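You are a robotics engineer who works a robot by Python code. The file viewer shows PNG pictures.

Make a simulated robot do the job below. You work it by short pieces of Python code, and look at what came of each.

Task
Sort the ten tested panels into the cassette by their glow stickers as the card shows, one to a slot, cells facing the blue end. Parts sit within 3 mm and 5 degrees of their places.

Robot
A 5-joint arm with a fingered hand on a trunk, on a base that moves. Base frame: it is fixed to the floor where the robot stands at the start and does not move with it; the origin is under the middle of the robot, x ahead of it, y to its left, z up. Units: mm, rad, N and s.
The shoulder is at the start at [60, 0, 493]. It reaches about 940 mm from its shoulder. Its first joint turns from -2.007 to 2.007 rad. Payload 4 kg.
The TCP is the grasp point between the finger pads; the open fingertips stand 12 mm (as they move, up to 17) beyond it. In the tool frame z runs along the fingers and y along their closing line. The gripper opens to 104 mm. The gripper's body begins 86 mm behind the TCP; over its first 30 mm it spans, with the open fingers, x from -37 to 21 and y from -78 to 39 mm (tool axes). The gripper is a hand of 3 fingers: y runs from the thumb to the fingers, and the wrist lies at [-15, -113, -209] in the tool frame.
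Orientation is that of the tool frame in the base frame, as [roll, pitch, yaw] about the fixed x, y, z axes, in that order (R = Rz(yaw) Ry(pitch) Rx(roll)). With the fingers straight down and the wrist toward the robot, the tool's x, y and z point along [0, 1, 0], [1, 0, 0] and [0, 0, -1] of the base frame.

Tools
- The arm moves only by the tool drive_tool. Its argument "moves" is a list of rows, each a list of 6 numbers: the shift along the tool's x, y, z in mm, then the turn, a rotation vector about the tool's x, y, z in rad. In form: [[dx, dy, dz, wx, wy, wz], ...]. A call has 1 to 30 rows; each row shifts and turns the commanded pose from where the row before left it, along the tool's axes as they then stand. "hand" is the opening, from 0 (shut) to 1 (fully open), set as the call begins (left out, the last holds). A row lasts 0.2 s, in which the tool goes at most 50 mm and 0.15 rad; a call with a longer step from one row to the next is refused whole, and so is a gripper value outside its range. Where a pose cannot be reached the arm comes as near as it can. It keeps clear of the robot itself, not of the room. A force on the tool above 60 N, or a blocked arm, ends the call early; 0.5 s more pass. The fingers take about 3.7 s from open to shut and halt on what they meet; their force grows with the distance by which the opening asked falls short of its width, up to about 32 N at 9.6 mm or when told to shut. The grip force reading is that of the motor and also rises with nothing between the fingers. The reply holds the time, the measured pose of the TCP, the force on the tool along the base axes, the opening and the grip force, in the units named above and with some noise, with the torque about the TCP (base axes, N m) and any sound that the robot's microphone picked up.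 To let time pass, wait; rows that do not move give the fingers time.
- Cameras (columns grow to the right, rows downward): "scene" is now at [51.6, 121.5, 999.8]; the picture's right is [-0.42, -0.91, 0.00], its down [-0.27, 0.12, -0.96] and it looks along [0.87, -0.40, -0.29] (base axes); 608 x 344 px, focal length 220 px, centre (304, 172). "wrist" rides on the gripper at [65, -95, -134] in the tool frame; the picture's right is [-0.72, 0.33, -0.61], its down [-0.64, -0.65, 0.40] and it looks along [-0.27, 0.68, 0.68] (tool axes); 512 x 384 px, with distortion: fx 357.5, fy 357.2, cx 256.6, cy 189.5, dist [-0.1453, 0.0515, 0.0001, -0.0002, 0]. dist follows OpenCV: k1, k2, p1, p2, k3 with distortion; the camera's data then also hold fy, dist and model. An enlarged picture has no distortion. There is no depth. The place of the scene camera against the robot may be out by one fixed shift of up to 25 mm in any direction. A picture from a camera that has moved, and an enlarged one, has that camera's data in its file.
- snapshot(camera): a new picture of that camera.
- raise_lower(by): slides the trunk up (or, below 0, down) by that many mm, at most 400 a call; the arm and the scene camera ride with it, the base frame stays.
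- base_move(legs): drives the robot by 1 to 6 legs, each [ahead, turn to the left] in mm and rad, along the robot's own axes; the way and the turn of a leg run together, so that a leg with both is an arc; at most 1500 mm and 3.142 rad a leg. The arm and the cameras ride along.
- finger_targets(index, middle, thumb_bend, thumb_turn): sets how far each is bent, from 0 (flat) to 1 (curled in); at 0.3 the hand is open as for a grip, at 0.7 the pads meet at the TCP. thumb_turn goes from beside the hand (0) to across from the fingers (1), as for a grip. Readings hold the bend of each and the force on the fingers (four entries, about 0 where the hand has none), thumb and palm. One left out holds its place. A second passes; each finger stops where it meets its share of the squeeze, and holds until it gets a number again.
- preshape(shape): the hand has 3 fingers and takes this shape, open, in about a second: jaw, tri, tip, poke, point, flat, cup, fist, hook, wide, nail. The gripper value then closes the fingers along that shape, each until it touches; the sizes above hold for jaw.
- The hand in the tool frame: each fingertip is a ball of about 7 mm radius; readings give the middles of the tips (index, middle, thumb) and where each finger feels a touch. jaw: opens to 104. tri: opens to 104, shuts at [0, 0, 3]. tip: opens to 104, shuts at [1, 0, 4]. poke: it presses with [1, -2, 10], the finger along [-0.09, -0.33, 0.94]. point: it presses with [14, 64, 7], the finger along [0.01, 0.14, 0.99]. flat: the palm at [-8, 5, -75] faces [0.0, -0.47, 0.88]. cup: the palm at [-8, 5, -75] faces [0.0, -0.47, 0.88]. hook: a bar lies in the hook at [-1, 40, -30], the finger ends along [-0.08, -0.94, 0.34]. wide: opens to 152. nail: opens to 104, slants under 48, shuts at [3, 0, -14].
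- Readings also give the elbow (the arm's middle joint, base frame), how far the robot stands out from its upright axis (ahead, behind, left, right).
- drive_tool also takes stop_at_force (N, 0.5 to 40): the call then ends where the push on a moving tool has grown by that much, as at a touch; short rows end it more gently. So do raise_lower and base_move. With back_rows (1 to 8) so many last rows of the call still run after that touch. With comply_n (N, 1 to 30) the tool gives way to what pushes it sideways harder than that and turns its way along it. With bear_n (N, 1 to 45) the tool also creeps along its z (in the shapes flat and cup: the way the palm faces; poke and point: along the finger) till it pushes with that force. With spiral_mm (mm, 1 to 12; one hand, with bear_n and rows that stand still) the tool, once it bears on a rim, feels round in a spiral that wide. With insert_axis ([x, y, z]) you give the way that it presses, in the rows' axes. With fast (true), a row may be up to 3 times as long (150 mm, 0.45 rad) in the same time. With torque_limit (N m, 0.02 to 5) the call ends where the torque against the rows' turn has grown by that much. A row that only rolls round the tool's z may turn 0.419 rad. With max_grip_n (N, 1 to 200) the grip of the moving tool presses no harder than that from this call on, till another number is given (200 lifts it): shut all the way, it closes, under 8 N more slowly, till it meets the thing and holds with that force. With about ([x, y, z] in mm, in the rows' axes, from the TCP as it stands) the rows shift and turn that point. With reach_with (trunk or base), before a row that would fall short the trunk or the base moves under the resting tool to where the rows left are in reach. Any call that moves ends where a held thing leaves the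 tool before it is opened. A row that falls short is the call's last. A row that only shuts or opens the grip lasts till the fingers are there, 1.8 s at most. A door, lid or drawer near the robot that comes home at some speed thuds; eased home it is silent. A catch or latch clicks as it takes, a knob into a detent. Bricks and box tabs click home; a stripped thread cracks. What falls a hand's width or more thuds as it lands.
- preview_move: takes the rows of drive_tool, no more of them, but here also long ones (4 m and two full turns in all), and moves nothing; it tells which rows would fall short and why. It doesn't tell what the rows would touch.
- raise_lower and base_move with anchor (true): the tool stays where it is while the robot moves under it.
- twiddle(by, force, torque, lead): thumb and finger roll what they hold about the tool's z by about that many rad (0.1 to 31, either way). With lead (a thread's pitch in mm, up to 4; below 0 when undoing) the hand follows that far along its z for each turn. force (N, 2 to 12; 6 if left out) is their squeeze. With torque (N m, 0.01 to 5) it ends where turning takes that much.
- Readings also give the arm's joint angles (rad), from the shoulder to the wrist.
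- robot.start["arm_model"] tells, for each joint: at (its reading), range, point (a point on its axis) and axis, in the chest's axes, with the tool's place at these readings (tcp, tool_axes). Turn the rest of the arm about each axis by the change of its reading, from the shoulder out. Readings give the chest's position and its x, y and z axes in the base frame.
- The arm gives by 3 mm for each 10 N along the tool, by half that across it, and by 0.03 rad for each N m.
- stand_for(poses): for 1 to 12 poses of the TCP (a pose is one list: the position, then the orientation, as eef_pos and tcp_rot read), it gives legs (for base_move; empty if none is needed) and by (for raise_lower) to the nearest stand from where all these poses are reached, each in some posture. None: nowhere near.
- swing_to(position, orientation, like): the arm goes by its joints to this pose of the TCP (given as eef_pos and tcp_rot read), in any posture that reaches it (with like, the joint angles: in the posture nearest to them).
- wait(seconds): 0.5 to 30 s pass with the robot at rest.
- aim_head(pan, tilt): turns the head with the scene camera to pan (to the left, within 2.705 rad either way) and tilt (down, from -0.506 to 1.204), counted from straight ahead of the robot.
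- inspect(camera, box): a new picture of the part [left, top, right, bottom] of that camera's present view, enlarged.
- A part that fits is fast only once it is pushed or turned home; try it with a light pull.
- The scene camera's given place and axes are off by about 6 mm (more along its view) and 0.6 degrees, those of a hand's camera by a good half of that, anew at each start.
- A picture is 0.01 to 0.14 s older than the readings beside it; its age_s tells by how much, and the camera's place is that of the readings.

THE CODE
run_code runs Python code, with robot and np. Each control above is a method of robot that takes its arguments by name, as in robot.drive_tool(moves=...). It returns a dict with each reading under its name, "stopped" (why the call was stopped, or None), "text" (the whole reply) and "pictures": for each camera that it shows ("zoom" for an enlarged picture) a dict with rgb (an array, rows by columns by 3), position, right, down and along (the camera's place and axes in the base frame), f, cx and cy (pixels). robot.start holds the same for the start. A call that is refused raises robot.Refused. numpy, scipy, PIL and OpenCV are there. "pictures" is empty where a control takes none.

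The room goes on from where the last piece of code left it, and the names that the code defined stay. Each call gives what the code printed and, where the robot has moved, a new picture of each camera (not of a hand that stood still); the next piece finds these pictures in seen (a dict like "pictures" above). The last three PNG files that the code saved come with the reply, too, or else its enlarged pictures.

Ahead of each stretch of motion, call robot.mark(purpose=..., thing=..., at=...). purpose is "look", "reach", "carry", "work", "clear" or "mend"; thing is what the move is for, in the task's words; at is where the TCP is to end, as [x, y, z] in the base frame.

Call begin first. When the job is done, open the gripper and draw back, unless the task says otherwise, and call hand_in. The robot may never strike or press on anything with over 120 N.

Request:
begin()

```text
The code runs in /workdir/runs/start0.
clock: 0.0
eef_pos: [187.6, -253.8, 1021.6]
tcp_rot: [2.643, -0.045, 0.384]
force: [-0.4, 0.5, -0.3]
torque: [-0.02, -0.02, 0.0]
opening: 103.5
gripper_force: 0.1
shape: jaw
bend: [0.3, 0.3, 0.3, 0.97]
finger forces: [0.0, 0.0, 0.0, 0.1, 0.0, 0.1]
fingertips: [[5.1, 57.6, 3.5], [-10.8, 59.5, 3.9], [0.1, -59.0, 1.9]]
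joint angles: [1.166, -0.311, 0.0, 0.853, 0.0, 1.454, 0.051]
elbow: [32.7, 60.6, 827.8]
trunk travel left (down, up): [-6.0, 984.0]
robot x, y, heading: [1.6, -0.4, 0.004]
stands out: [286.0, 286.0, 326.0, 326.0]
chest position: [-0.3, -0.5, 493.5]
chest axes: [[1.0, 0.0, 0.0], [0.0, 1.0, -0.0001], [0.0, 0.0001, 1.0]]
head pan, tilt: [-0.431, 0.298]
at 0 s; pictures: scene, wrist
```

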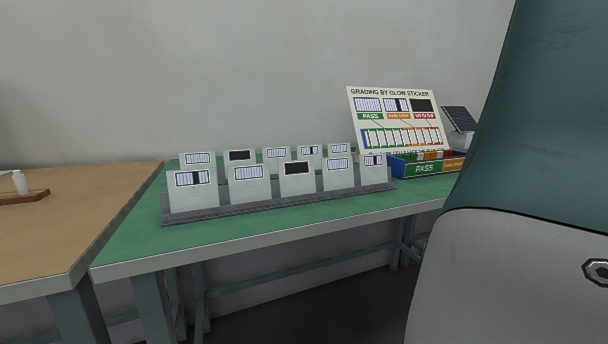

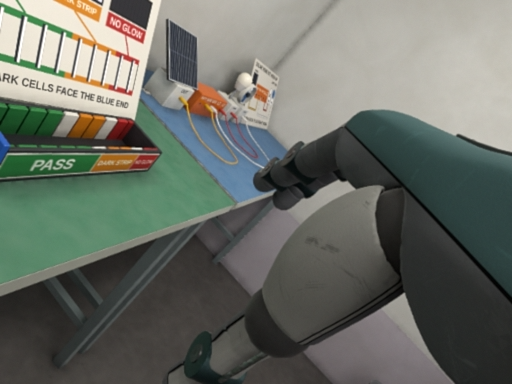

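```python
import json
print({k:v for k,v in robot.start.items() if k not in ('pictures',)})
for c,p in robot.start['pictures'].items():
    print(c,{k:v for k,v in p.items() if k!='rgb'})
r=robot.inspect(camera='scene',box=[335,75,475,190])
r=robot.inspect(camera='scene',box=[150,130,290,235])
r=robot.inspect(camera='scene',box=[270,125,410,230])
```

```text
{'stopped': None, 'text': 'clock: 0.0\neef_pos: [187.6, -253.8, 1021.6]\ntcp_rot: [2.643, -0.045, 0.384]\nforce: [-0.4, 0.5, -0.3]\ntorque: [-0.02, -0.02, 0.0]\nopening: 103.5\ngripper_force: 0.1\nshape: jaw\nbend: [0.3, 0.3, 0.3, 0.97]\nfinger forces: [0.0, 0.0, 0.0, 0.1, 0.0, 0.1]\nfingertips: [[5.1, 57.6, 3.5], [-10.8, 59.5, 3.9], [0.1, -59.0, 1.9]]\njoint angles: [1.166, -0.311, 0.0, 0.853, 0.0, 1.454, 0.051]\nelbow: [32.7, 60.6, 827.8]\ntrunk travel left (down, up): [-6.0, 984.0]\nrobot x, y, heading: [1.6, -0.4, 0.004]\nstands out: [286.0, 286.0, 326.0, 326.0]\nchest position: [-0.3, -0.5, 493.5]\nchest axes: [[1.0, 0.0, 0.0], [0.0, 1.0, -0.0001], [0.0, 0.0001, 1.0]]\nhead pan, tilt: [-0.431, 0.298]', 'clock': 0.0, 'eef_pos': [187.6, -253.8, 1021.6], 'tcp_rot': [2.643, -0.045, 0.384], 'force': [-0.4, 0.5, -0.3], 'torque': [-0.02, -0.02, 0.0], 'opening': 103.5, 'gripper_force': 0.1, 'shape': 'jaw', 'bend': [0.3, 0.3, 0.3, 0.97], 'finger forces': [0.0, 0.0, 0.0, 0.1, 0.0, 0.1], 'fingertips': [[5.1, 57.6, 3.5], [-10.8, 59.5, 3.9], [0.1, -59.0, 1.9]], 'joint angles': [1.166, -0.311, 0.0, 0.853, 0.0, 1.454, 0.051], 'elbow': [32.7, 60.6, 827.8], 'trunk travel left (down, up)': [-6.0, 984.0], 'robot x, y, heading': [1.6, -0.4, 0.004], 'stands out': [286.0, 286.0, 326.0, 326.0], 'chest position': [-0.3, -0.5, 493.5], 'chest axes': [[1.0, 0.0, 0.0], [0.0, 1.0, -0.0001], [0.0, 0.0001, 1.0]], 'head pan, tilt': [-0.431, 0.298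], 'arm_model': {'at': [1.16536, -0.30997, 0.0, 0.85399, 0.0, 1.45334, 0.05131], 'range': [[-1.95477, 1.95477], [-0.31416, 2.70526], [0.0, 0.0], [0.03491, 2.56563], [0.0, 0.0], [-2.00713, 2.00713], [-3.00197, 3.00197]], 'point': [[60.0, 0.0, -99.9], [60.0, 0.0, 0.1], [47.8, 28.5, 97.0], [33.2, 62.4, 334.7], [43.8, 37.8, 451.1], [93.0, -76.9, 657.4], [118.1, -135.5, 628.5]], 'axis': [[0.0, 0.0001, -1.0], [0.919, 0.3944, 0.0], [0.0, 0.0, 0.0], [0.919, 0.3944, 0.0], [0.0, 0.0, 0.0], [0.919, 0.3944, 0.0], [0.359, -0.8366, -0.4138]], 'slides': [False, False, False, False, False, False, False], 'tcp': [187.4, -254.1, 528.7], 'tool_axes': [[0.9261, 0.3743, 0.0468], [0.3085, -0.8229, 0.4771], [0.2171, -0.4274, -0.8776]]}}
scene {'position': array([ 51.6, 121.5, 999.8]), 'right': array([-4.181e-01, -9.084e-01,  1.000e-04]), 'down': array([-0.2673,  0.123 , -0.9557]), 'along': array([ 0.8682, -0.3996, -0.2942]), 'f': 220.2, 'cx': 304.0, 'cy': 172.0, 'age_s': 0.029}
wrist {'position': array([ 188.1,  -93.4, 1097.2]), 'right': array([-0.6982, -0.2757,  0.6607]), 'down': array([-0.7075,  0.124 , -0.6958]), 'along': array([ 0.1099, -0.9532, -0.2816]), 'f': 357.5, 'cx': 256.6, 'cy': 189.5, 'fy': 357.2, 'dist': array([-1.453e-01,  5.150e-02,  1.000e-04, -2.000e-04,  0.000e+00]), 'model': 'radial', 'age_s': 0.042}
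at 0 s; pictures: 002_zoom.png, 003_zoom.png, 004_zoom.png
```

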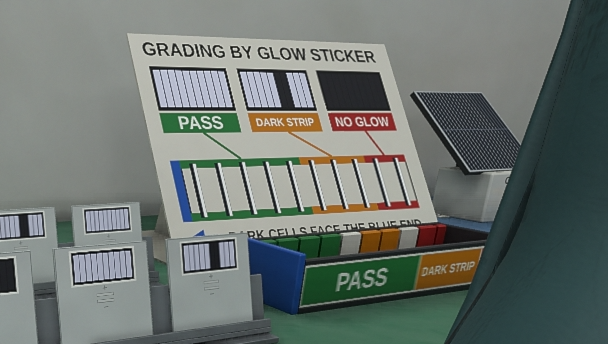

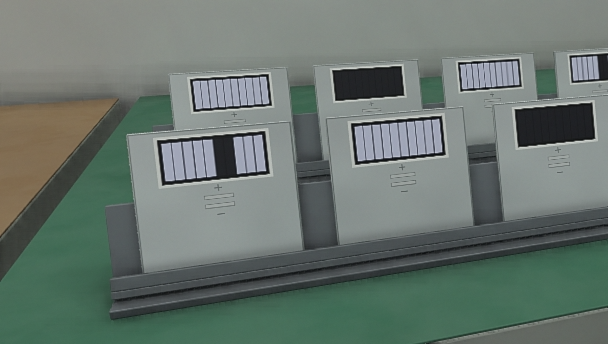

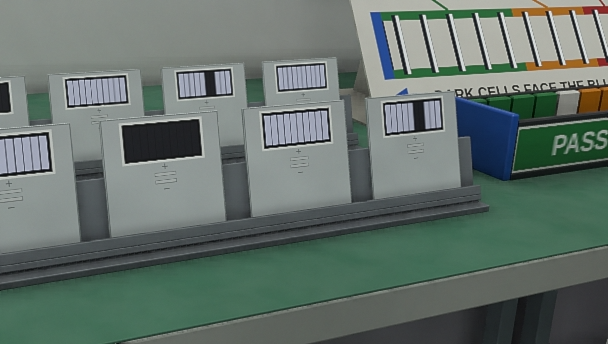

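```python
from PIL import Image
import cv2
S0=robot.snapshot(camera='scene')['pictures']['scene']
W0=robot.snapshot(camera='wrist')['pictures']['wrist']
Z={}
Z['w0a']=robot.inspect(camera='wrist',box=[0,60,180,195])['pictures']['zoom']
Z['w0b']=robot.inspect(camera='wrist',box=[0,0,180,135])['pictures']['zoom']
Z['s0a']=robot.inspect(camera='scene',box=[375,135,475,192])['pictures']['zoom']
for k,p in Z.items():
    print(k,p['rgb'].shape,{kk:v for kk,v in p.items() if kk!='rgb'})
```

```text
w0a (384, 512, 3) {'position': array([ 188.1,  -93.4, 1097.2]), 'right': array([-0.6982, -0.2757,  0.6607]), 'down': array([-0.7075,  0.124 , -0.6958]), 'along': array([ 0.1099, -0.9532, -0.2816]), 'f': 906.3, 'cx': 707.3, 'cy': 363.2, 'age_s': 0.042}
w0b (384, 512, 3) {'position': array([ 188.1,  -93.4, 1097.2]), 'right': array([-0.6982, -0.2757,  0.6607]), 'down': array([-0.7075,  0.124 , -0.6958]), 'along': array([ 0.1099, -0.9532, -0.2816]), 'f': 891.9, 'cx': 704.9, 'cy': 521.2, 'age_s': 0.042}
s0a (344, 608, 3) {'position': array([ 51.6, 121.5, 999.8]), 'right': array([-4.181e-01, -9.084e-01,  1.000e-04]), 'down': array([-0.2673,  0.123 , -0.9557]), 'along': array([ 0.8682, -0.3996, -0.2942]), 'f': 1328.9, 'cx': -426.2, 'cy': 223.3, 'age_s': 0.029}
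at 0 s; pictures: 007_zoom.png, 008_zoom.png, 009_zoom.png
```

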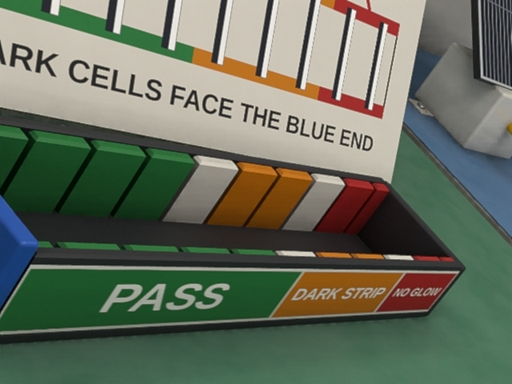

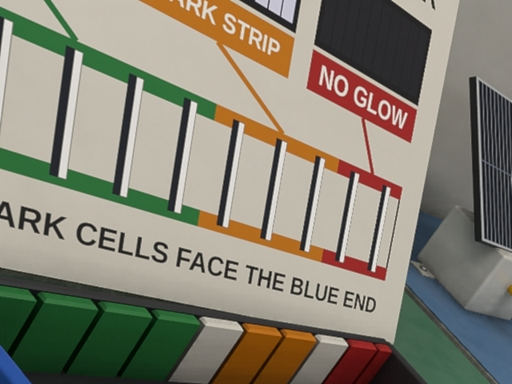

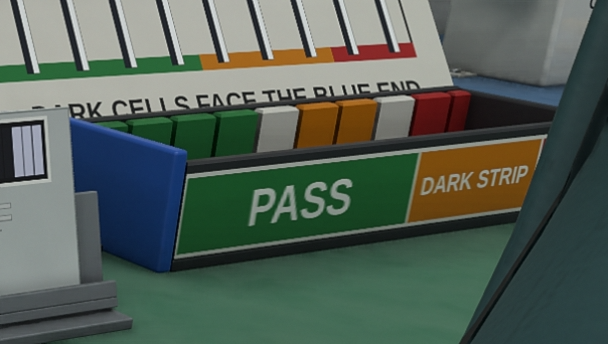

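```python
from scipy.spatial.transform import Rotation as Rot
np.set_printoptions(precision=3,suppress=True,linewidth=160)
def ray(p,uv):
    u,v=uv
    if 'dist' in p and p.get('dist') is not None:
        K=np.array([[p['f'],0,p['cx']],[0,p.get('fy',p['f']),p['cy']],[0,0,1]])
        x,y=cv2.undistortPoints(np.array([[[u,v]]],float),K,np.array(p['dist'],float))[0,0]
    else:
        x=(u-p['cx'])/p['f'];y=(v-p['cy'])/p['f']
    d=np.array(p['along'])+x*np.array(p['right'])+y*np.array(p['down'])
    return np.array(p['position'],float),d/np.linalg.norm(d)
def tri(obs):
    A=np.zeros((3,3));b=np.zeros(3);rs=[]
    for p,uv in obs:
        o,d=ray(p,uv);M=np.eye(3)-np.outer(d,d);A+=M;b+=M@o;rs.append((o,M))
    X=np.linalg.solve(A,b)
    return X,[round(float(np.linalg.norm(M@(X-o))),1) for o,M in rs]
def onz(p,uv,z):
    o,d=ray(p,uv);return o+d*(z-o[2])/d[2]
def proj(p,X):
    X=np.atleast_2d(X)-np.array(p['position'])
    x=X@np.array(p['right']);y=X@np.array(p['down']);z=X@np.array(p['along'])
    x=x/z;y=y/z
    if 'dist' in p and p.get('dist') is not None:
        k1,k2,p1,p2,k3=p['dist'];r2=x*x+y*y;s=1+k1*r2+k2*r2*r2
        x,y=x*s+2*p1*x*y+p2*(r2+2*x*x),y*s+p1*(r2+2*y*y)+2*p2*x*y
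    return np.stack([p['cx']+p['f']*x,p['cy']+p.get('fy',p['f'])*y],1)
for a,b in [((418,154),(303,271)),((407,222),(272,316)),((186,174),(30,266)),((542,140),(407,272)),((455,86),(391,181)),((297,111),(238,169))]:
    print(tri([(Z['s0a'],a),(Z['w0a'],b)]))
```

```text
(array([ 439.685, -509.941,  844.469]), [6.7, 6.7])
(array([ 438.871, -510.321,  810.438]), [6.8, 6.8])
(array([ 444.625, -359.938,  848.827]), [6.3, 6.3])
(array([ 435.284, -600.515,  844.057]), [7.4, 7.4])
(array([ 522.997, -669.876,  850.032]), [9.6, 9.6])
(array([ 523.075, -532.439,  846.235]), [6.6, 6.6])
at 0 s; pictures: none, as the robot has not moved
```

```python
Z['s0b']=robot.inspect(camera='scene',box=[150,130,290,235])['pictures']['zoom']
Z['s0c']=robot.inspect(camera='scene',box=[270,125,410,230])['pictures']['zoom']
Z['s0d']=robot.inspect(camera='scene',box=[60,170,460,344])['pictures']['zoom']
zt=803
for n,p,uv in [('rack FL',Z['s0b'],(111,319)),('rack FR',Z['s0c'],(488,212)),('table FL',S0,(89,268)),('table F',S0,(445,198)),('table BL',S0,(166,160)),('cass FL',Z['s0a'],(165,272)),('leg',S0,(200,343))]:
    print(n,onz(p,uv,zt))
def onx(p,uv,x):
    o,d=ray(p,uv);return o+d*(x-o[0])/d[0]
for uv in [(143,272),(303,251),(128,134),(291,121)]:
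    print(onx(Z['s0b'],uv,450))
for uv in [(347,86),(431,89)]:
    print(onx(S0,uv,640))
```

```text
rack FL [446.37 202.82 803.  ]
rack FR [ 407.933 -286.888  803.   ]
table FL [372.672 271.248 803.   ]
table F [ 326.707 -345.984  803.   ]
table BL [981.875 253.951 803.   ]
cass FL [ 453.595 -356.315  803.   ]
leg [214.539 145.227 803.   ]
[450.    185.688 824.14 ]
[450.    108.384 820.256]
[450.    180.658 897.828]
[450.    106.379 895.646]
[ 640.    -291.28  1052.021]
[ 640.    -662.597 1053.23 ]
at 0 s; pictures: 010_zoom.png, 011_zoom.png, 012_zoom.png
```

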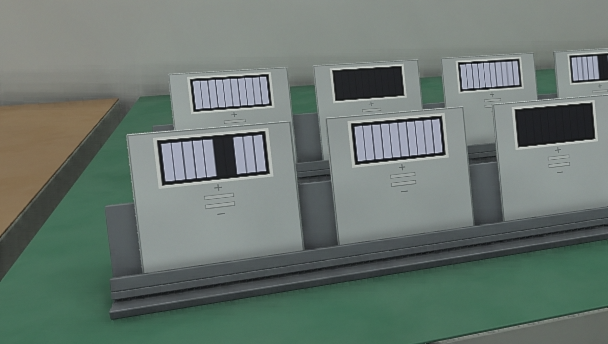

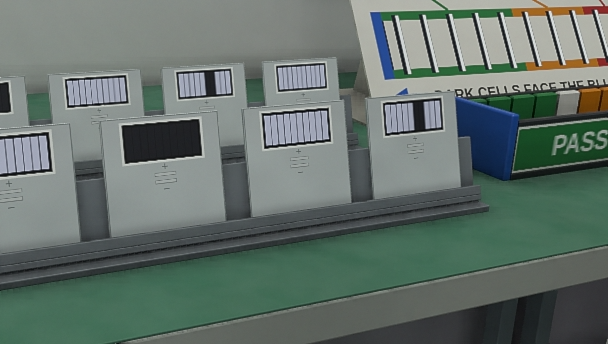

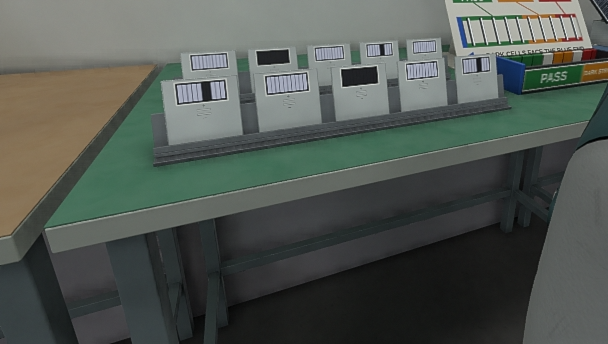

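```python
import time
def mosaic(cam,box,zoom=6):
    W,H=(608,344) if cam=='scene' else (512,384)
    tw,th=W/zoom,H/zoom
    l,t,r,b=box
    ov=0.94 if cam=='scene' else 0.9
    nx=max(1,int(np.ceil((r-l-tw)/(tw*ov)))+1);ny=max(1,int(np.ceil((b-t-th)/(th*ov)))+1)
    tiles=[]
    for y in np.linspace(t,max(t,b-th),ny):
        for x in np.linspace(l,max(l,r-tw),nx):
            tiles.append(robot.inspect(camera=cam,box=[int(round(x)),int(round(y)),min(W,int(round(x+tw))),min(H,int(round(y+th)))])['pictures']['zoom'])
    F=(220.2 if cam=='scene' else 357.5)*zoom
    x0=min((0-p['cx'])/p['f'] for p in tiles);x1=max((W-p['cx'])/p['f'] for p in tiles)
    y0=min((0-p['cy'])/p['f'] for p in tiles);y1=max((H-p['cy'])/p['f'] for p in tiles)
    cx,cy=-x0*F,-y0*F;w,h=int((x1-x0)*F),int((y1-y0)*F)
    acc=np.zeros((h,w,3),np.float32);wt=np.zeros((h,w),np.float32)
    for p in tiles:
        s=F/p['f']
        # pixel coordinates: centre of pixel i is i+0.5
        M=np.array([[s,0,cx-0.5+s*(0.5-p['cx'])],[0,s,cy-0.5+s*(0.5-p['cy'])]])
        m=np.zeros((H,W),np.float32);m[1:-1,1:-1]=1
        mm=cv2.warpAffine(m,M,(w,h))
        acc+=cv2.warpAffine(p['rgb'].astype(np.float32),M,(w,h),flags=cv2.INTER_CUBIC,borderMode=cv2.BORDER_REPLICATE)*mm[...,None];wt+=mm
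    out=dict(rgb=np.clip(acc/np.maximum(wt,1e-3)[...,None],0,255).astype(np.uint8),f=F,cx=cx,cy=cy,cam=cam)
    for k in ('position','right','down','along'): out[k]=np.mean([p[k] for p in tiles],0)
    return out
def show(p,name,box=None,s=1,pts=None,gain=1.0):
    im=p['rgb'] if isinstance(p,dict) else p
    l,t=0,0
    if box is not None:
        l,t,r,b=[int(v) for v in box];l=max(l,0);t=max(t,0);im=im[t:b,l:r]
    im=np.clip(im*gain,0,255).astype(np.uint8)
    im=cv2.resize(im,None,fx=s,fy=s,interpolation=cv2.INTER_CUBIC if s>=1 else cv2.INTER_AREA)
    if pts is not None:
        for u,v in pts:
            cv2.drawMarker(im,(int(round((u-l)*s-0.5)),int(round((v-t)*s-0.5))),(255,0,255),cv2.MARKER_CROSS,9,1)
    Image.fromarray(im).save(name)
t=time.time()
M0=mosaic('scene',[145,80,475,235])
print(time.time()-t,M0['rgb'].shape,M0['cx'],M0['cy'])
MW0=mosaic('wrist',[0,0,200,200],3)
print(time.time()-t,MW0['rgb'].shape)
show(M0,'a.png');show(MW0,'b.png')
```

```text
7.0648353099823 (934, 1979, 3) 953.923144236572 554.106810909645
9.538461208343506 (668, 679, 3)
at 0 s; pictures: a.png, b.png
```

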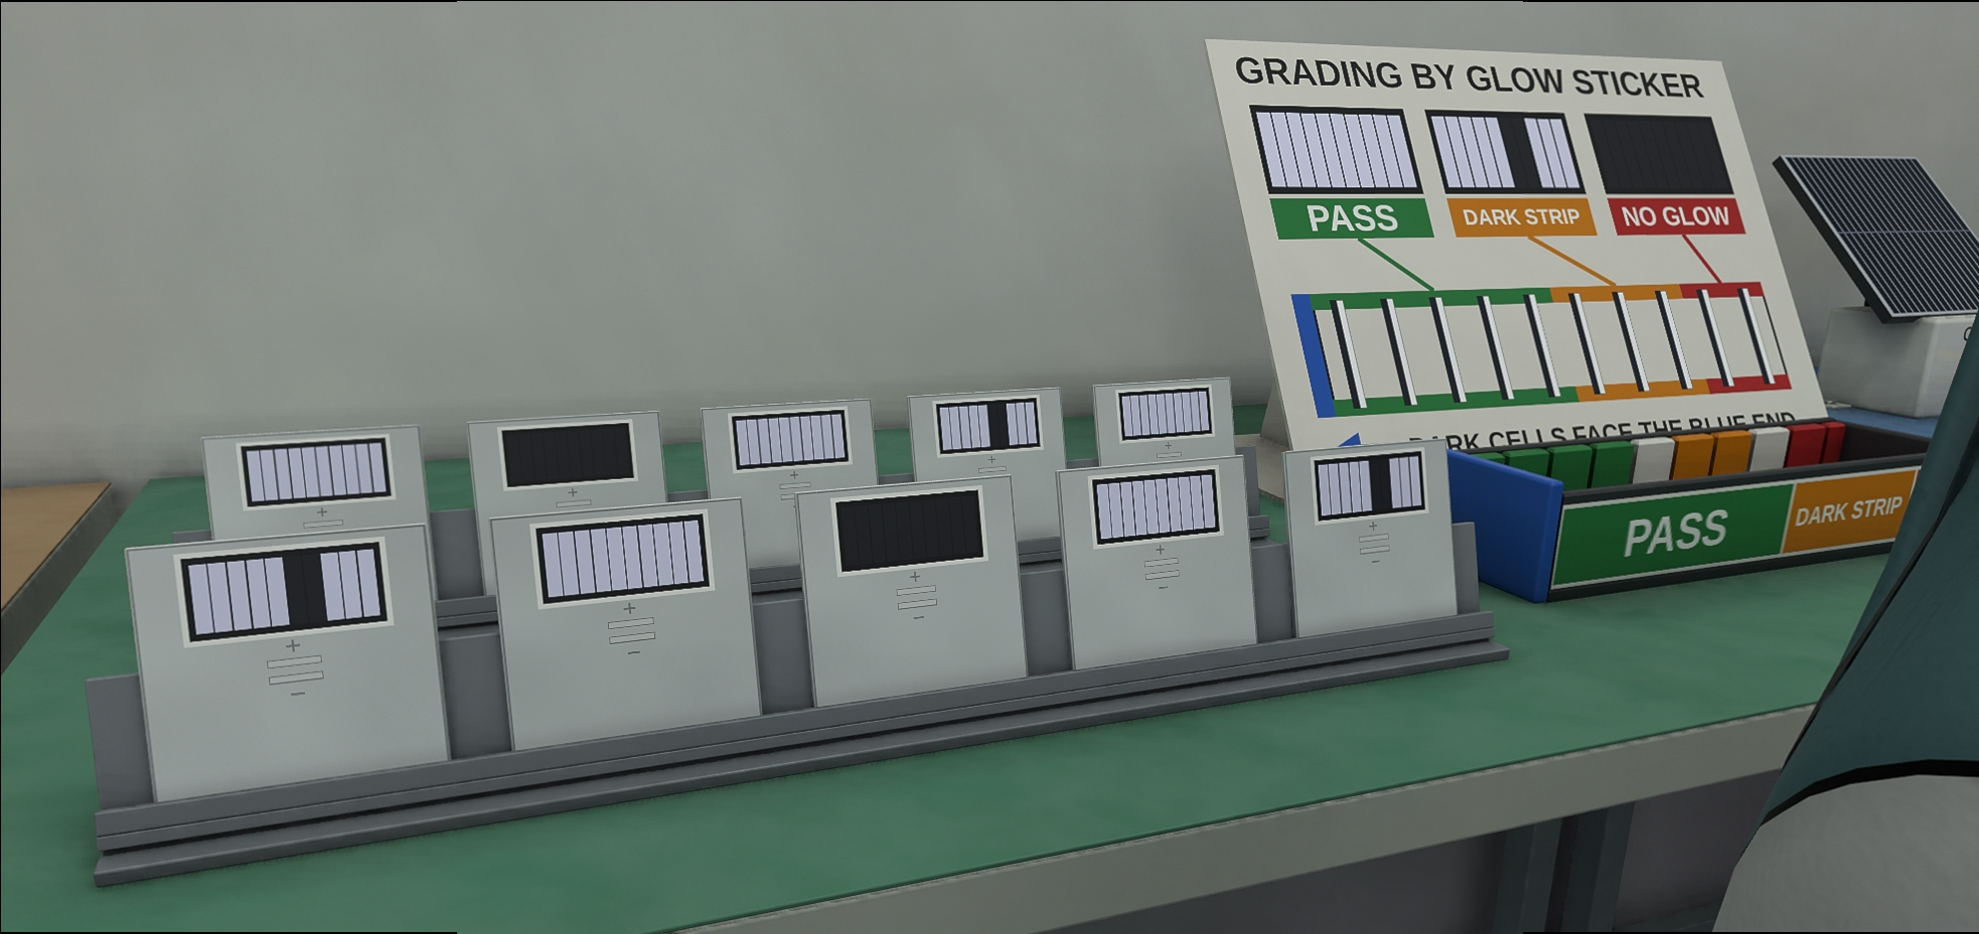

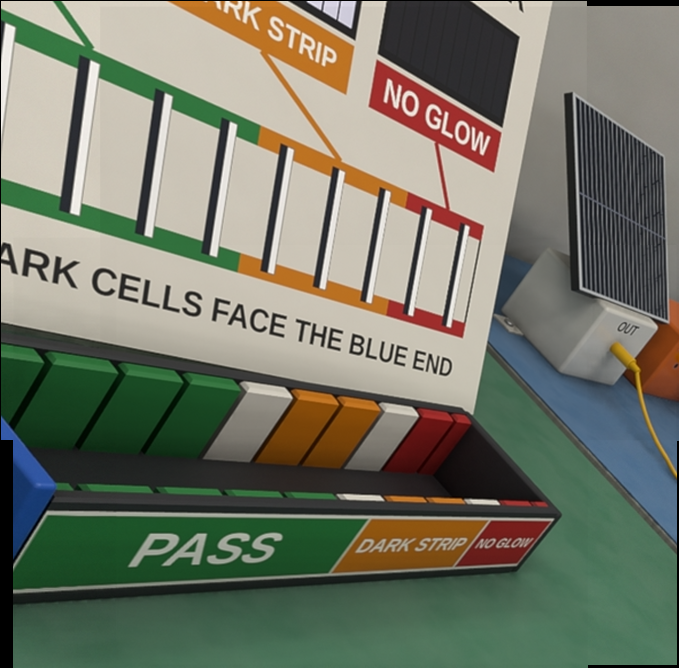

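```python
AM=robot.start['arm_model']
def Rv(v): return Rot.from_rotvec(v).as_matrix()
def Rrpy(r): return Rot.from_euler('xyz',r).as_matrix()
def rpy(R): return Rot.from_matrix(R).as_euler('xyz')
def Rz(a): return Rv([0,0,a])
def Ry(a): return Rv([0,a,0])
def Rx(a): return Rv([a,0,0])
def fk_chest(q):
    p=np.array(AM['tcp'],float);R=np.array(AM['tool_axes'],float).T
    R=Rot.from_matrix(R).as_matrix()
    for i in (6,5,3,1,0):
        ax=np.array(AM['axis'][i]);ax=ax/np.linalg.norm(ax);c=np.array(AM['point'][i])
        Q=Rv(ax*(q[i]-AM['at'][i]));p=c+Q@(p-c);R=Q@R
    return p,R
R0=Rot.from_matrix(np.array(AM['tool_axes']).T).as_matrix()
A_T=R0.T@np.array(AM['axis'][6]);A_T/=np.linalg.norm(A_T)
W_T=R0.T@(np.array(AM['point'][5])-AM['tcp'])
print(A_T,W_T,R0.T@np.array(AM['axis'][5]))
print(fk_chest([0]*7))
robot.inspect(camera='wrist',box=[240,110,370,215])
robot.inspect(camera='wrist',box=[150,270,300,384])
print([m for m in dir(robot) if not m.startswith('_')])
```

```text
[-0.     0.602  0.799] [ -15.073 -113.542 -209.179] [ 0.999 -0.041  0.031]
(array([ 95.193,  15.01 , 929.437]), array([[-0.   , -0.799,  0.602],
       [ 1.   , -0.   ,  0.   ],
       [ 0.   ,  0.602,  0.799]]))
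['Refused', 'start']
at 0 s; pictures: 029_zoom.png, 030_zoom.png
```

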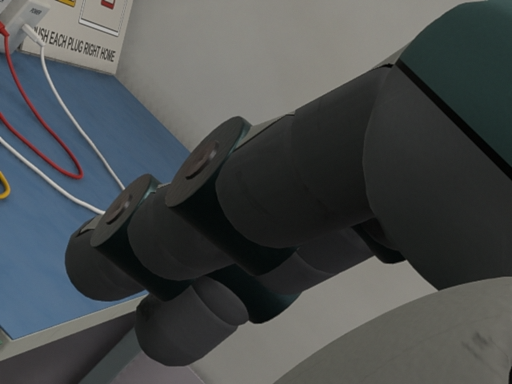

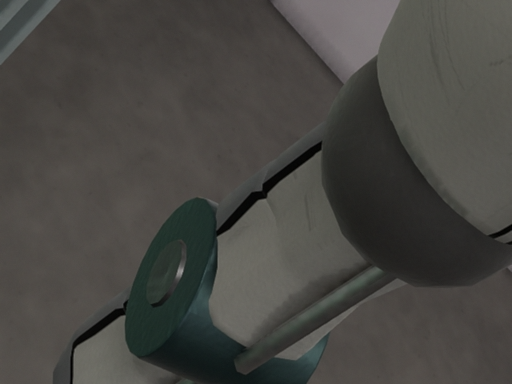

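```python
zf=robot.inspect(camera='wrist',box=[240,110,370,215])['pictures']['zoom']
zth=robot.inspect(camera='wrist',box=[150,270,300,384])['pictures']['zoom']
st=robot.start
P0=np.array(st['eef_pos']);Rt0=Rrpy(st['tcp_rot'])
def totool(p,P,R):
    q=dict(p);q['position']=R.T@(np.array(p['position'])-P)
    for k in ('right','down','along'): q[k]=R.T@np.array(p[k])
    return q
a=totool(zf,P0,Rt0);b=totool(zth,P0,Rt0)
print(a['position'],a['right'],a['down'],a['along'])
for n,p,uv,xs in [('PIP',a,(203,160),(16,19,22)),('DIP',a,(119,205),(13,15,18)),('itip',a,(100,265),(5,)),('mtip',a,(172,328),(-11,)),('IP',b,(167,271),(8,10,12,15)),('MCPth',b,(440,170),(0,4,8))]:
    print(n,[onx(p,uv,x).round(1) for x in xs])
print(proj(a,np.array(st['fingertips'])),proj(b,np.array(st['fingertips'])))
show(W0,'a.png',s=2,gain=1.5)
```

```text
[  63.894  -95.637 -134.963] [-0.72   0.327 -0.612] [-0.64  -0.653  0.405] [-0.268  0.683  0.679]
PIP [array([ 16. ,  42. , -33.2]), array([ 19. ,  33.3, -39.6]), array([ 22. ,  24.7, -46. ])]
DIP [array([13. , 56.1, -4.9]), array([ 15. ,  50.1, -10. ]), array([ 18. ,  41.2, -17.6])]
itip [array([ 5. , 59.4, 10.9])]
mtip [array([-11. ,  56.5,   7.9])]
IP [array([  8. , -55.7, -12.1]), array([ 10. , -57.1, -16.5]), array([ 12. , -58.6, -20.9]), array([ 15. , -60.7, -27.5])]
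MCPth [array([  0. , -43.7, -45.6]), array([  4. , -47. , -51.2]), array([  8. , -50.2, -56.8])]
[[ 123.744  252.931]
 [ 191.243  306.806]
 [-166.913  976.178]] [[ 398.834 -284.253]
 [ 457.109 -237.741]
 [ 147.895  340.161]]
at 0 s; pictures: a.png
```

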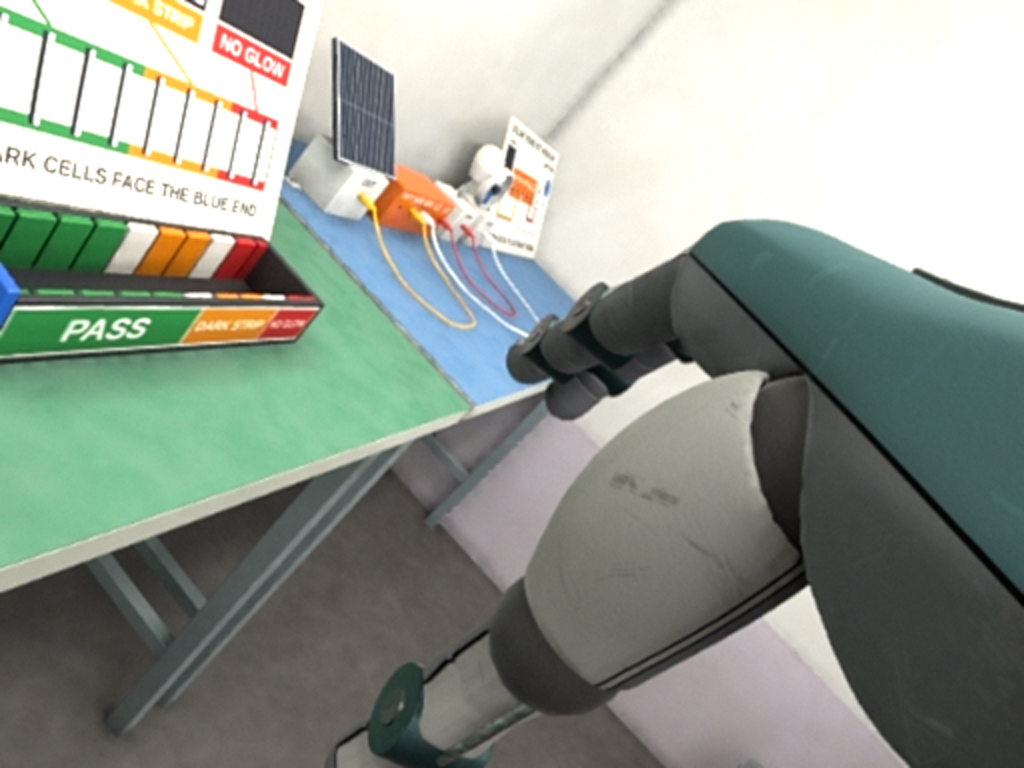

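```python
LOG=[]
def keep(r,pr=True):
    global cur
    cur=r;LOG.append({k:v for k,v in r.items() if k!='pictures'})
    if pr: print(r['text'])
    return r
VIEWS={'M0':(M0,{k:v for k,v in st.items() if k!='pictures'}),'MW0':(MW0,{k:v for k,v in st.items() if k!='pictures'})}
robot.mark(purpose='reach',thing='panels in the rack',at=[188,-254,1422])
keep(robot.raise_lower(by=400),False)
keep(robot.aim_head(pan=-0.5,tilt=0.8))
```

```text
clock: 6.7
eef_pos: [187.0, -253.2, 1420.4]
tcp_rot: [2.643, -0.045, 0.382]
force: [0.7, 0.1, -0.4]
torque: [0.04, 0.01, 0.02]
opening: 103.5
gripper_force: 0.1
shape: jaw
bend: [0.3, 0.3, 0.3, 0.97]
finger forces: [0.0, 0.0, 0.1, 0.0, 0.1, 0.0]
fingertips: [[5.1, 57.6, 3.5], [-10.8, 59.5, 3.9], [0.1, -59.0, 1.9]]
joint angles: [1.166, -0.309, 0.0, 0.853, 0.0, 1.454, 0.051]
elbow: [33.8, 60.6, 1225.0]
trunk travel left (down, up): [-406.0, 584.0]
robot x, y, heading: [1.6, -0.4, 0.004]
stands out: [286.0, 286.0, 326.0, 326.0]
chest position: [0.1, 0.4, 893.3]
chest axes: [[1.0, 0.0, 0.0], [0.0, 1.0, -0.0001], [0.0, 0.0001, 1.0]]
head pan, tilt: [-0.499, 0.801]
at 7 s; pictures: scene, wrist
```

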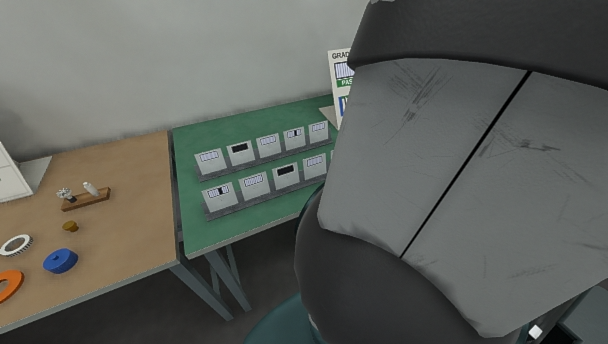

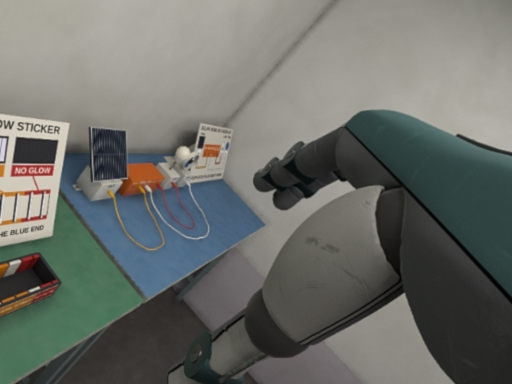

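```python
def rd(): return {k:v for k,v in cur.items() if k!='pictures'}
M1=mosaic('scene',[165,95,350,262]);VIEWS['M1']=(M1,rd())
MW1=mosaic('wrist',[0,105,150,325],3);VIEWS['MW1']=(MW1,rd())
show(M1,'a.png');show(MW1,'b.png')
print({k:v for k,v in M1.items() if k!='rgb'})
for uv in [(245,343),(262,320),(300,294)]:
    print(onz(seen['scene'],uv,250),onz(seen['scene'],uv,350))
for uv in [(229,321),(248,310)]:
    print(onz(seen['scene'],uv,0))
# analytic IK
def _pl(i):
    d=np.array([np.cos(-AM['at'][0]),np.sin(-AM['at'][0]),0]);v=np.array(AM['point'][i])-np.array(AM['point'][1]);return np.array([v@d,v[2]])
e_=_pl(3);w_=_pl(5)-e_
L1=np.linalg.norm(e_);L2=np.linalg.norm(w_)
O1=np.arctan2(e_[0],e_[1])-AM['at'][1];O2=np.arctan2(w_[0],w_[1])-AM['at'][1]-AM['at'][3]
print(L1,L2,O1,O2)
RQ0=fk_chest([0]*7)[1]
def chest(r=None):
    r=r or cur
    return np.array(r['chest position'],float),Rot.from_matrix(np.array(r['chest axes']).T).as_matrix()
def ik(P,R,C=None,RC=None):
    if C is None: C,RC=chest()
    p=RC.T@(np.array(P)-C);Rr=RC.T@R
    w=p+Rr@W_T-np.array([60,0,0.1]);az=np.arctan2(w[1],w[0]);r=np.hypot(w[0],w[1]);z=w[2]
    a=Rz(-az)@Rr@A_T
    th=np.arctan2(a[0],a[2]);th=th%(2*np.pi) if th<-0.5 else th
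    D=np.hypot(r,z);c=(D*D-L1*L1-L2*L2)/(2*L1*L2)
    if abs(c)>1: return None,np.arcsin(a[1]),-1
    e=np.arccos(c);u=np.arctan2(r,z)-np.arctan2(L2*np.sin(e),L1+L2*np.cos(e))
    q2=u-O1;q4=u+e-O2-q2;q6=th-q2-q4
    M=(Rz(az)@Ry(th)).T@Rr@RQ0.T;q7=np.arctan2(M[1,0]-M[0,1],M[0,0]+M[1,1])
    q=np.array([-az,q2,0,q4,0,q6,q7])
    mg=min(min(q[i]-AM['range'][i][0],AM['range'][i][1]-q[i]) for i in (0,1,3,5,6))
    return q,np.arcsin(a[1]),mg
print(ik(cur['eef_pos'],Rrpy(cur['tcp_rot'])))
```

```text
{'f': 1321.1999999999998, 'cx': 834.022450211225, 'cy': 462.4598672299336, 'cam': 'scene', 'position': array([  29.6,  124. , 1342. ]), 'right': array([-0.479, -0.878,  0.   ]), 'down': array([-0.63 ,  0.344, -0.697]), 'along': array([ 0.611, -0.334, -0.718])}
[247.138 270.047 250.   ] [227.217 256.672 350.   ]
[287.008 183.529 250.   ] [263.436 178.078 350.   ]
[297.968  -2.115 250.   ] [273.392   9.434 350.   ]
[422.915 347.224   0.   ]
[423.289 245.911   0.   ]
341.42226019761694 356.5330558479558 0.10972621148326817 -0.10485125869151424
(array([ 1.161, -0.319,  0.   ,  0.87 ,  0.   ,  1.446,  0.052]), np.float64(-0.006803564698229626), np.float64(-0.004735595378892288))
at 7 s; pictures: a.png, b.png
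```

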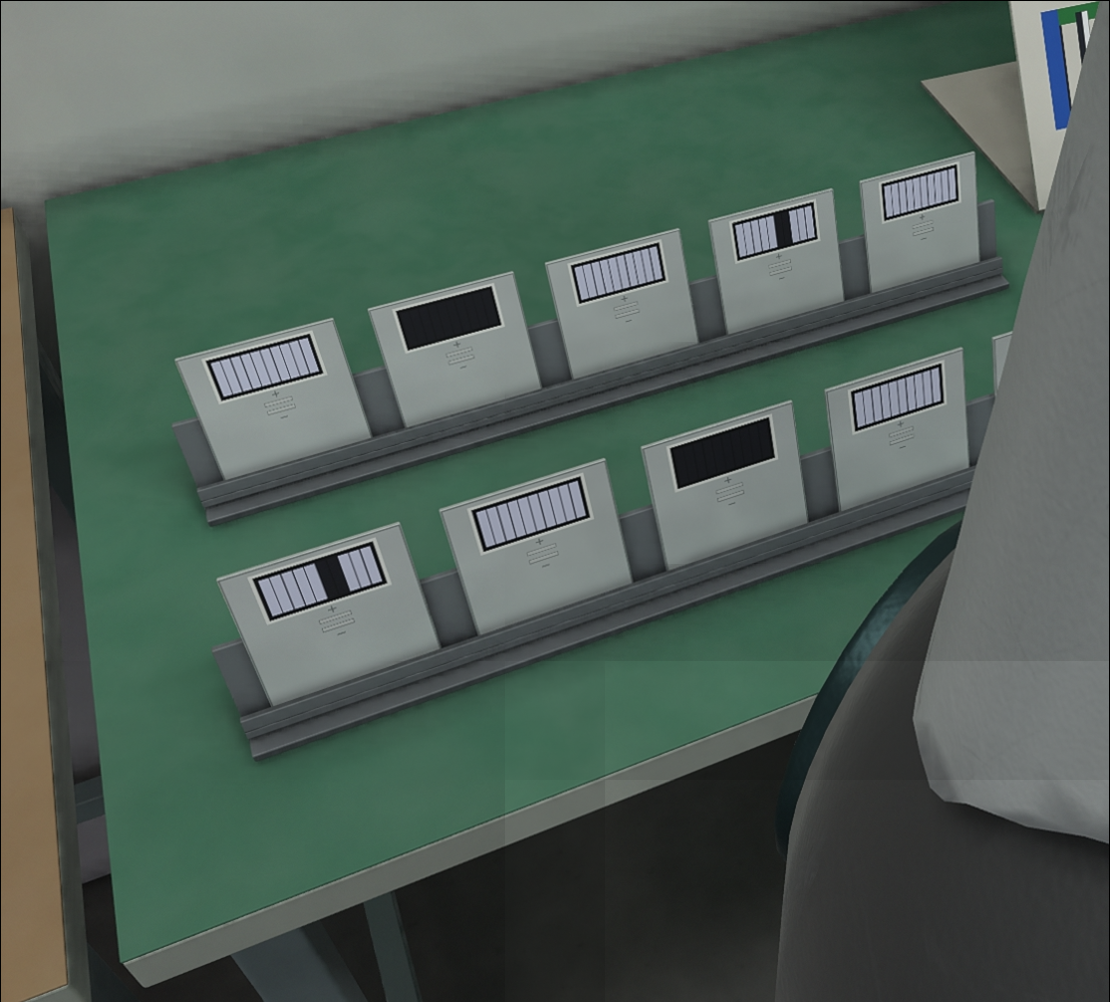

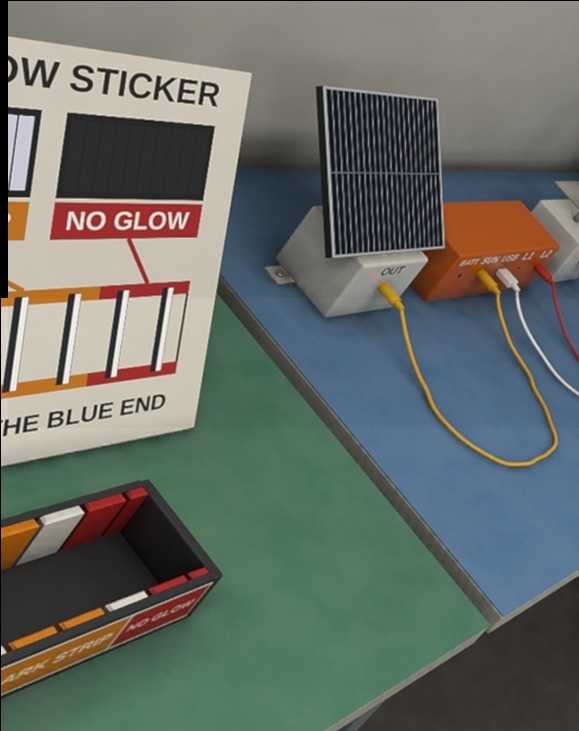

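```python
c0={'F1':[(125,549),(425,524),(157,801),(450,759)],'F2':[(490,519),(742,498),(514,750),(762,714)],'F3':[(796,493),(1011,476),(816,706),(1028,676)],'F4':[(1058,471),(1243,456),(1075,669),(1257,642)],'F5':[(1284,452),(1446,439),(1298,637),(1458,614)],
'B1':[(201,437),(419,425)],'B2':[(467,422),(659,411)],'B3':[(701,408),(871,399)],'B4':[(908,396),(1060,388)],'B5':[(1093,385),(1230,377)]}
c1={'F1':[(217,578),(401,522),(273,705),(441,647)],'F2':[(439,509),(605,459),(479,635),(633,581)],'F3':[(641,447),(793,401),(668,569),(808,521)],'F4':[(825,390),(963,348),(841,511),(969,467)],
'B1':[(175,359),(333,319),(224,479),(371,435)],'B2':[(368,309),(514,272),(405,426),(541,386)],'B3':[(545,263),(680,229),(572,378),(697,341)],'B4':[(709,220),(833,189),(727,333),(844,299)],'B5':[(860,181),(974,152),(872,291),(979,261)]}
for k in c1:
    X=[tri([(M0,a),(M1,b)]) for a,b in zip(c0[k],c1[k])]
    print(k,[(x.round(1),e[0]) for x,e in X],np.linalg.norm(X[0][0]-X[1][0]))
for n,a,b in [('back top L',(86,680),(213,650)),('lip topfront',(97,815),(243,722)),('lip mid',(99,838),(247,733)),('lip low',(101,851),(250,739)),('base top',(94,876),(253,758)),('base bot',(96,887),(256,762))]:
    print(n,tri([(M0,a),(M1,b)]))
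print('table corner',tri([(S0,(89,268)),(M1,(122,963))]))
for n,a,b in [('cass FR top',(560,516),(222,574)),('cass BR top',(474,412),(148,481)),('noglow lbl',(488,521),(124,622)),('card noglow corner',(494,171),(198,232))]:
    print(n,tri([(MW0,a),(MW1,b)]))
print(onz(MW1,(194,428),803),onz(MW1,(488,628),803))
show(M0,'a.png',box=[70,640,270,900],s=4,gain=1.5)
show(M0,'b.png',box=[1380,420,1580,680],s=4,gain=1.5)
```

```text
F1 [(array([483.6, 186.1, 888.9]), 0.3), (array([477.9, 105.5, 888.3]), 0.1), (array([462.9, 187.3, 818.1]), 0.0), (array([458.4, 107.8, 817.3]), 0.3)] 80.73332023962332
F2 [(array([478. ,  87.1, 887.7]), 0.6), (array([471.6,   7.3, 887.3]), 0.8), (array([456.4,  89. , 817.5]), 0.5), (array([452.1,   9.3, 816.8]), 0.7)] 80.06039059461128
F3 [(array([470.8, -11.2, 887.3]), 0.9), (array([465.4, -91. , 886.3]), 0.6), (array([450.8,  -9.5, 816.8]), 0.6), (array([445.6, -88.4, 816.3]), 0.9)] 80.00185656097737
F4 [(array([ 464.3, -109.3,  886.6]), 1.0), (array([ 459.1, -188.4,  885.8]), 0.7), (array([ 443.2, -106.9,  816.8]), 0.7), (array([ 437.8, -184.6,  816.9]), 0.7)] 79.32477512999799
B1 [(array([642.6, 177. , 890.2]), 0.5), (array([637.3,  97.2, 889.2]), 0.2)] 80.03603312803408
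B2 [(array([637.1,  78.4, 888.9]), 0.0), (array([631.3,  -1.5, 888.2]), 0.0)] 80.15553962722443
B3 [(array([630.8, -19.9, 888.1]), 0.4), (array([625.5, -99.7, 887. ]), 0.1)] 80.04197926213396
B4 [(array([ 625.4, -118.3,  887. ]), 0.2), (array([ 619.9, -197.7,  885.9]), 0.2)] 79.58267410095122
B5 [(array([ 619. , -216. ,  886.2]), 0.2), (array([ 613.2, -294.6,  885.7]), 0.5)] 78.8080839055481
back top L (array([476.947, 200.698, 853.146]), [0.3, 0.3])
lip topfront (array([459.794, 201.648, 818.382]), [0.2, 0.2])
lip mid (array([457.961, 202.077, 812.049]), [0.1, 0.1])
lip low (array([456.84 , 202.043, 808.465]), [0.1, 0.1])
base top (array([448.182, 203.288, 805.373]), [0.0, 0.0])
base bot (array([447.833, 203.144, 802.106]), [0.1, 0.1])
table corner (array([377.931, 273.227, 799.909]), [0.4, 0.4])
cass FR top (array([ 432.358, -680.651,  842.58 ]), [0.3, 0.3])
cass BR top (array([ 517.609, -677.824,  850.314]), [1.2, 1.2])
noglow lbl (array([ 429.763, -601.116,  844.459]), [0.7, 0.7])
card noglow corner (array([ 666.913, -775.752,  945.332]), [0.6, 0.6])
[ 576.171 -786.629  803.   ] [ 293.096 -887.107  803.   ]
at 7 s; pictures: a.png, b.png
```

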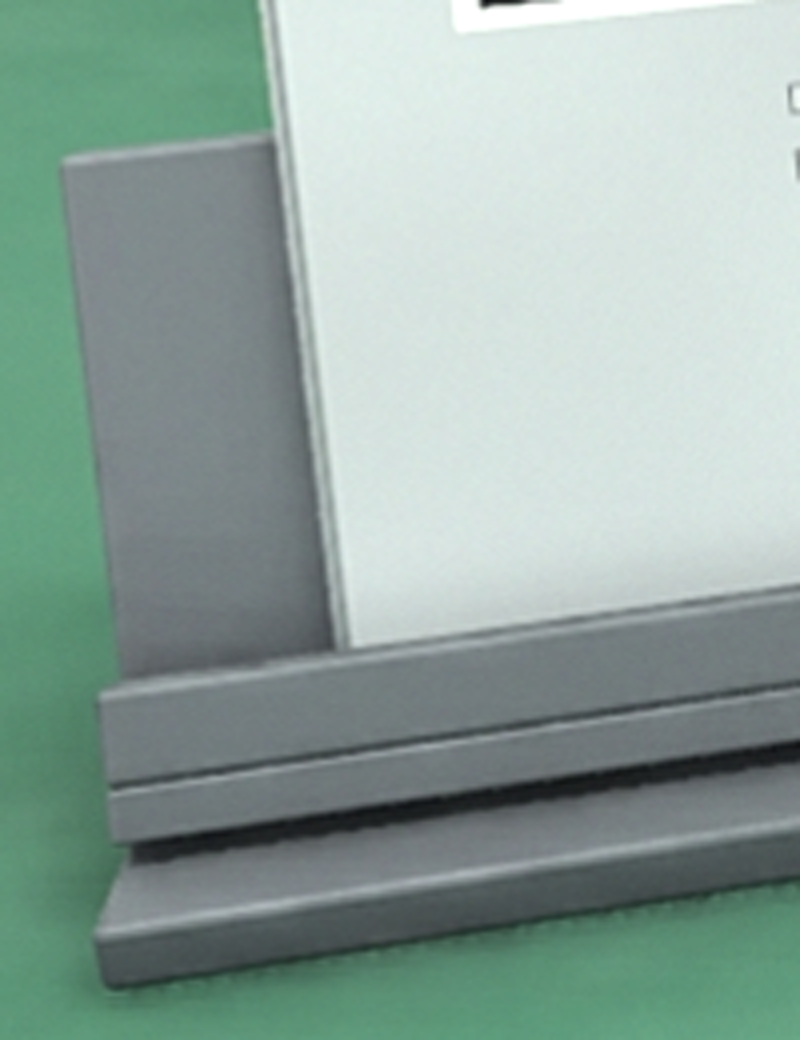

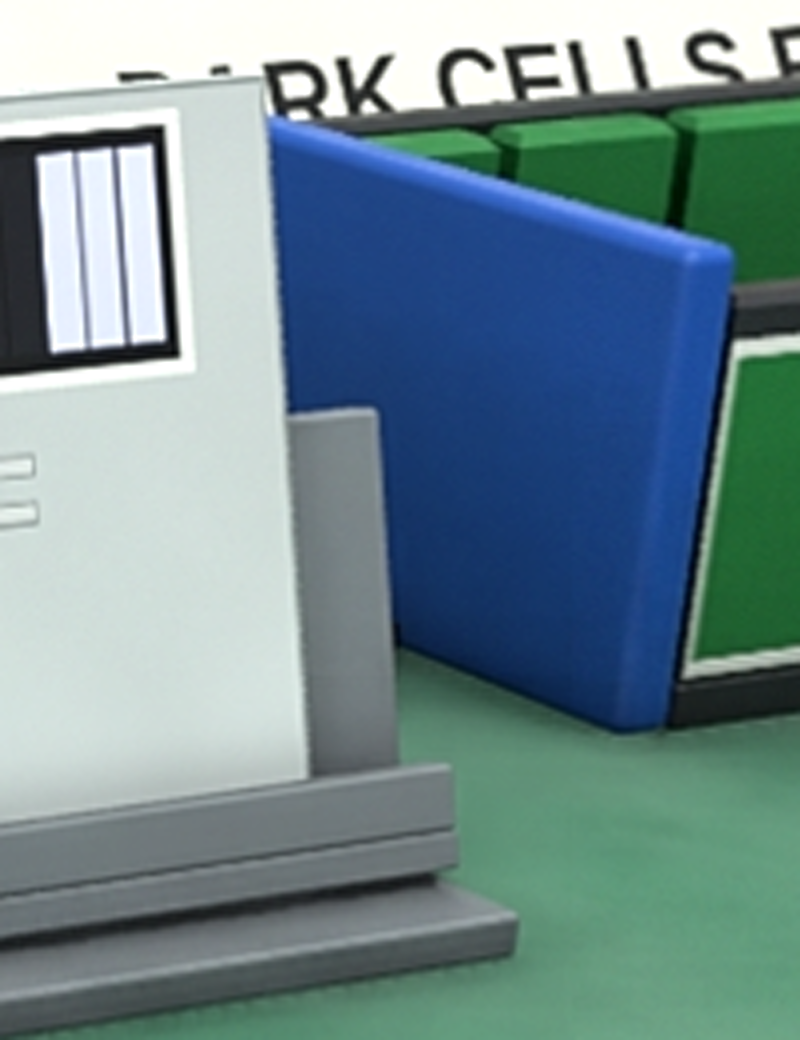

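```python
robot.mark(purpose='reach',thing='panels in the rack',at=[221,-450,1420])
keep(robot.base_move(legs=[[0,-1.25],[190,0],[0,1.12]]))
```

```text
clock: 14.1
eef_pos: [210.5, -453.7, 1421.3]
tcp_rot: [2.646, -0.047, 0.256]
force: [0.0, 0.2, -0.7]
torque: [-0.02, 0.0, 0.03]
opening: 103.8
gripper_force: 0.1
shape: jaw
bend: [0.3, 0.3, 0.3, 0.97]
finger forces: [0.0, 0.0, 0.1, 0.0, 0.1, 0.0]
fingertips: [[5.1, 57.6, 3.5], [-10.8, 59.5, 3.9], [0.1, -59.0, 1.9]]
joint angles: [1.164, -0.311, 0.0, 0.853, 0.0, 1.454, 0.052]
elbow: [95.6, -120.4, 1228.3]
trunk travel left (down, up): [-406.0, 584.0]
robot x, y, heading: [57.4, -179.8, -0.125]
stands out: [286.0, 286.0, 326.0, 326.0]
chest position: [57.5, -176.6, 893.3]
chest axes: [[0.9918, -0.1277, 0.0], [0.1277, 0.9918, -0.0001], [0.0, 0.0001, 1.0]]
head pan, tilt: [-0.499, 0.801]
at 14 s; pictures: scene, wrist
```

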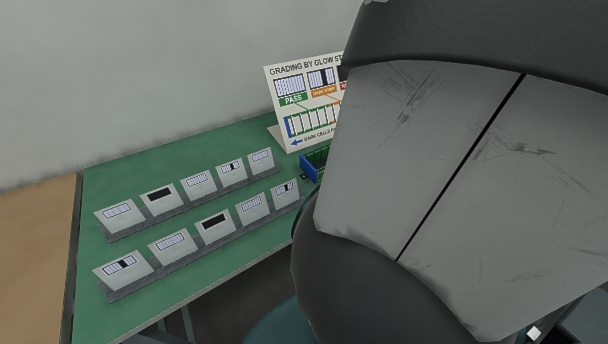

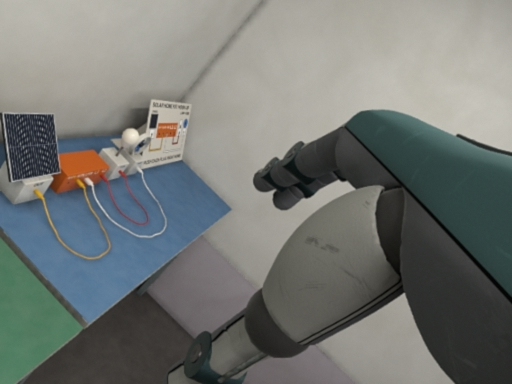

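```python
M2=mosaic('scene',[88,50,345,310]);VIEWS['M2']=(M2,rd())
N_T=np.array([0,A_T[2],-A_T[1]]);GT=np.stack([[1,0,0],N_T,[0,A_T[1],A_T[2]]],1)   # grip axes (t,n,a) in the tool frame
def Gw(g): return np.array([[-np.sin(g),np.cos(g),0],[np.cos(g),np.sin(g),0],[0,0,-1.]])
def Rtool(g): return Gw(g)@GT.T
def pose(r=None):
    r=r or cur
    return np.array(r['eef_pos'],float),Rrpy(r['tcp_rot'])
def torows(start,poses):
    P,R=start;rows=[]
    for P2,R2 in poses:
        rows.append([float(v) for v in np.r_[R.T@(P2-P),Rot.from_matrix(R.T@R2).as_rotvec()]]);P,R=P2,R2
    return rows
def fk(q):
    C,RC=chest();p,R=fk_chest(q);return C+RC@p,RC@R
def timed(fun,vmax=46,wmax=0.14,ramp=2.0,N=400):
    # fun(s), s in 0..1 -> poses, one for each row, with soft start and end
    ss=np.linspace(0,1,N+1);ps=[fun(s) for s in ss]
    d=[max(np.linalg.norm(b[0]-a[0])/vmax,Rot.from_matrix(a[1].T@b[1]).magnitude()/wmax)+1e-9 for a,b in zip(ps,ps[1:])]
    c=np.r_[0,np.cumsum(d)];n=1
    while True:
        k=np.arange(n)+0.5;w=np.minimum(1,np.minimum(k,n-k)/ramp) if ramp>0 else np.ones(n)
        if w.sum()>=c[-1]: break
        n+=1
    return [fun(float(np.interp(v,c,ss))) for v in np.cumsum(w)/w.sum()*c[-1]]
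GR=np.radians(-3.9)
q0=np.array(cur['joint angles']);q1,e,mg=ik([452,-50,1000],Rtool(GR));print(q1,e,mg)
ps=timed(lambda s:fk(q0+(q1-q0)*s))
print(len(ps),[p[0].round() for p in ps[::3]])
rows=torows(pose(),ps)
pv=robot.preview_move(moves=rows);print(pv['text'])
```

```text
[-0.435 -0.02   0.     1.69   0.     1.471  0.374] 5.165207077698256e-05 0.2941584967034428
19 [array([ 220., -454., 1416.]), array([ 317., -454., 1347.]), array([ 411., -407., 1271.]), array([ 477., -324., 1194.]), array([ 504., -221., 1119.]), array([ 487., -115., 1047.]), array([ 452.,  -50., 1000.])]
every row is in reach
fingertips at the last pose, as now bent (base frame): [[497.0, -47.0, 962.0], [496.0, -64.0, 961.0], [404.0, -47.0, 1033.0]]
at 14 s; pictures: scene, wrist, 060_zoom.png, 061_zoom.png, 062_zoom.png
```

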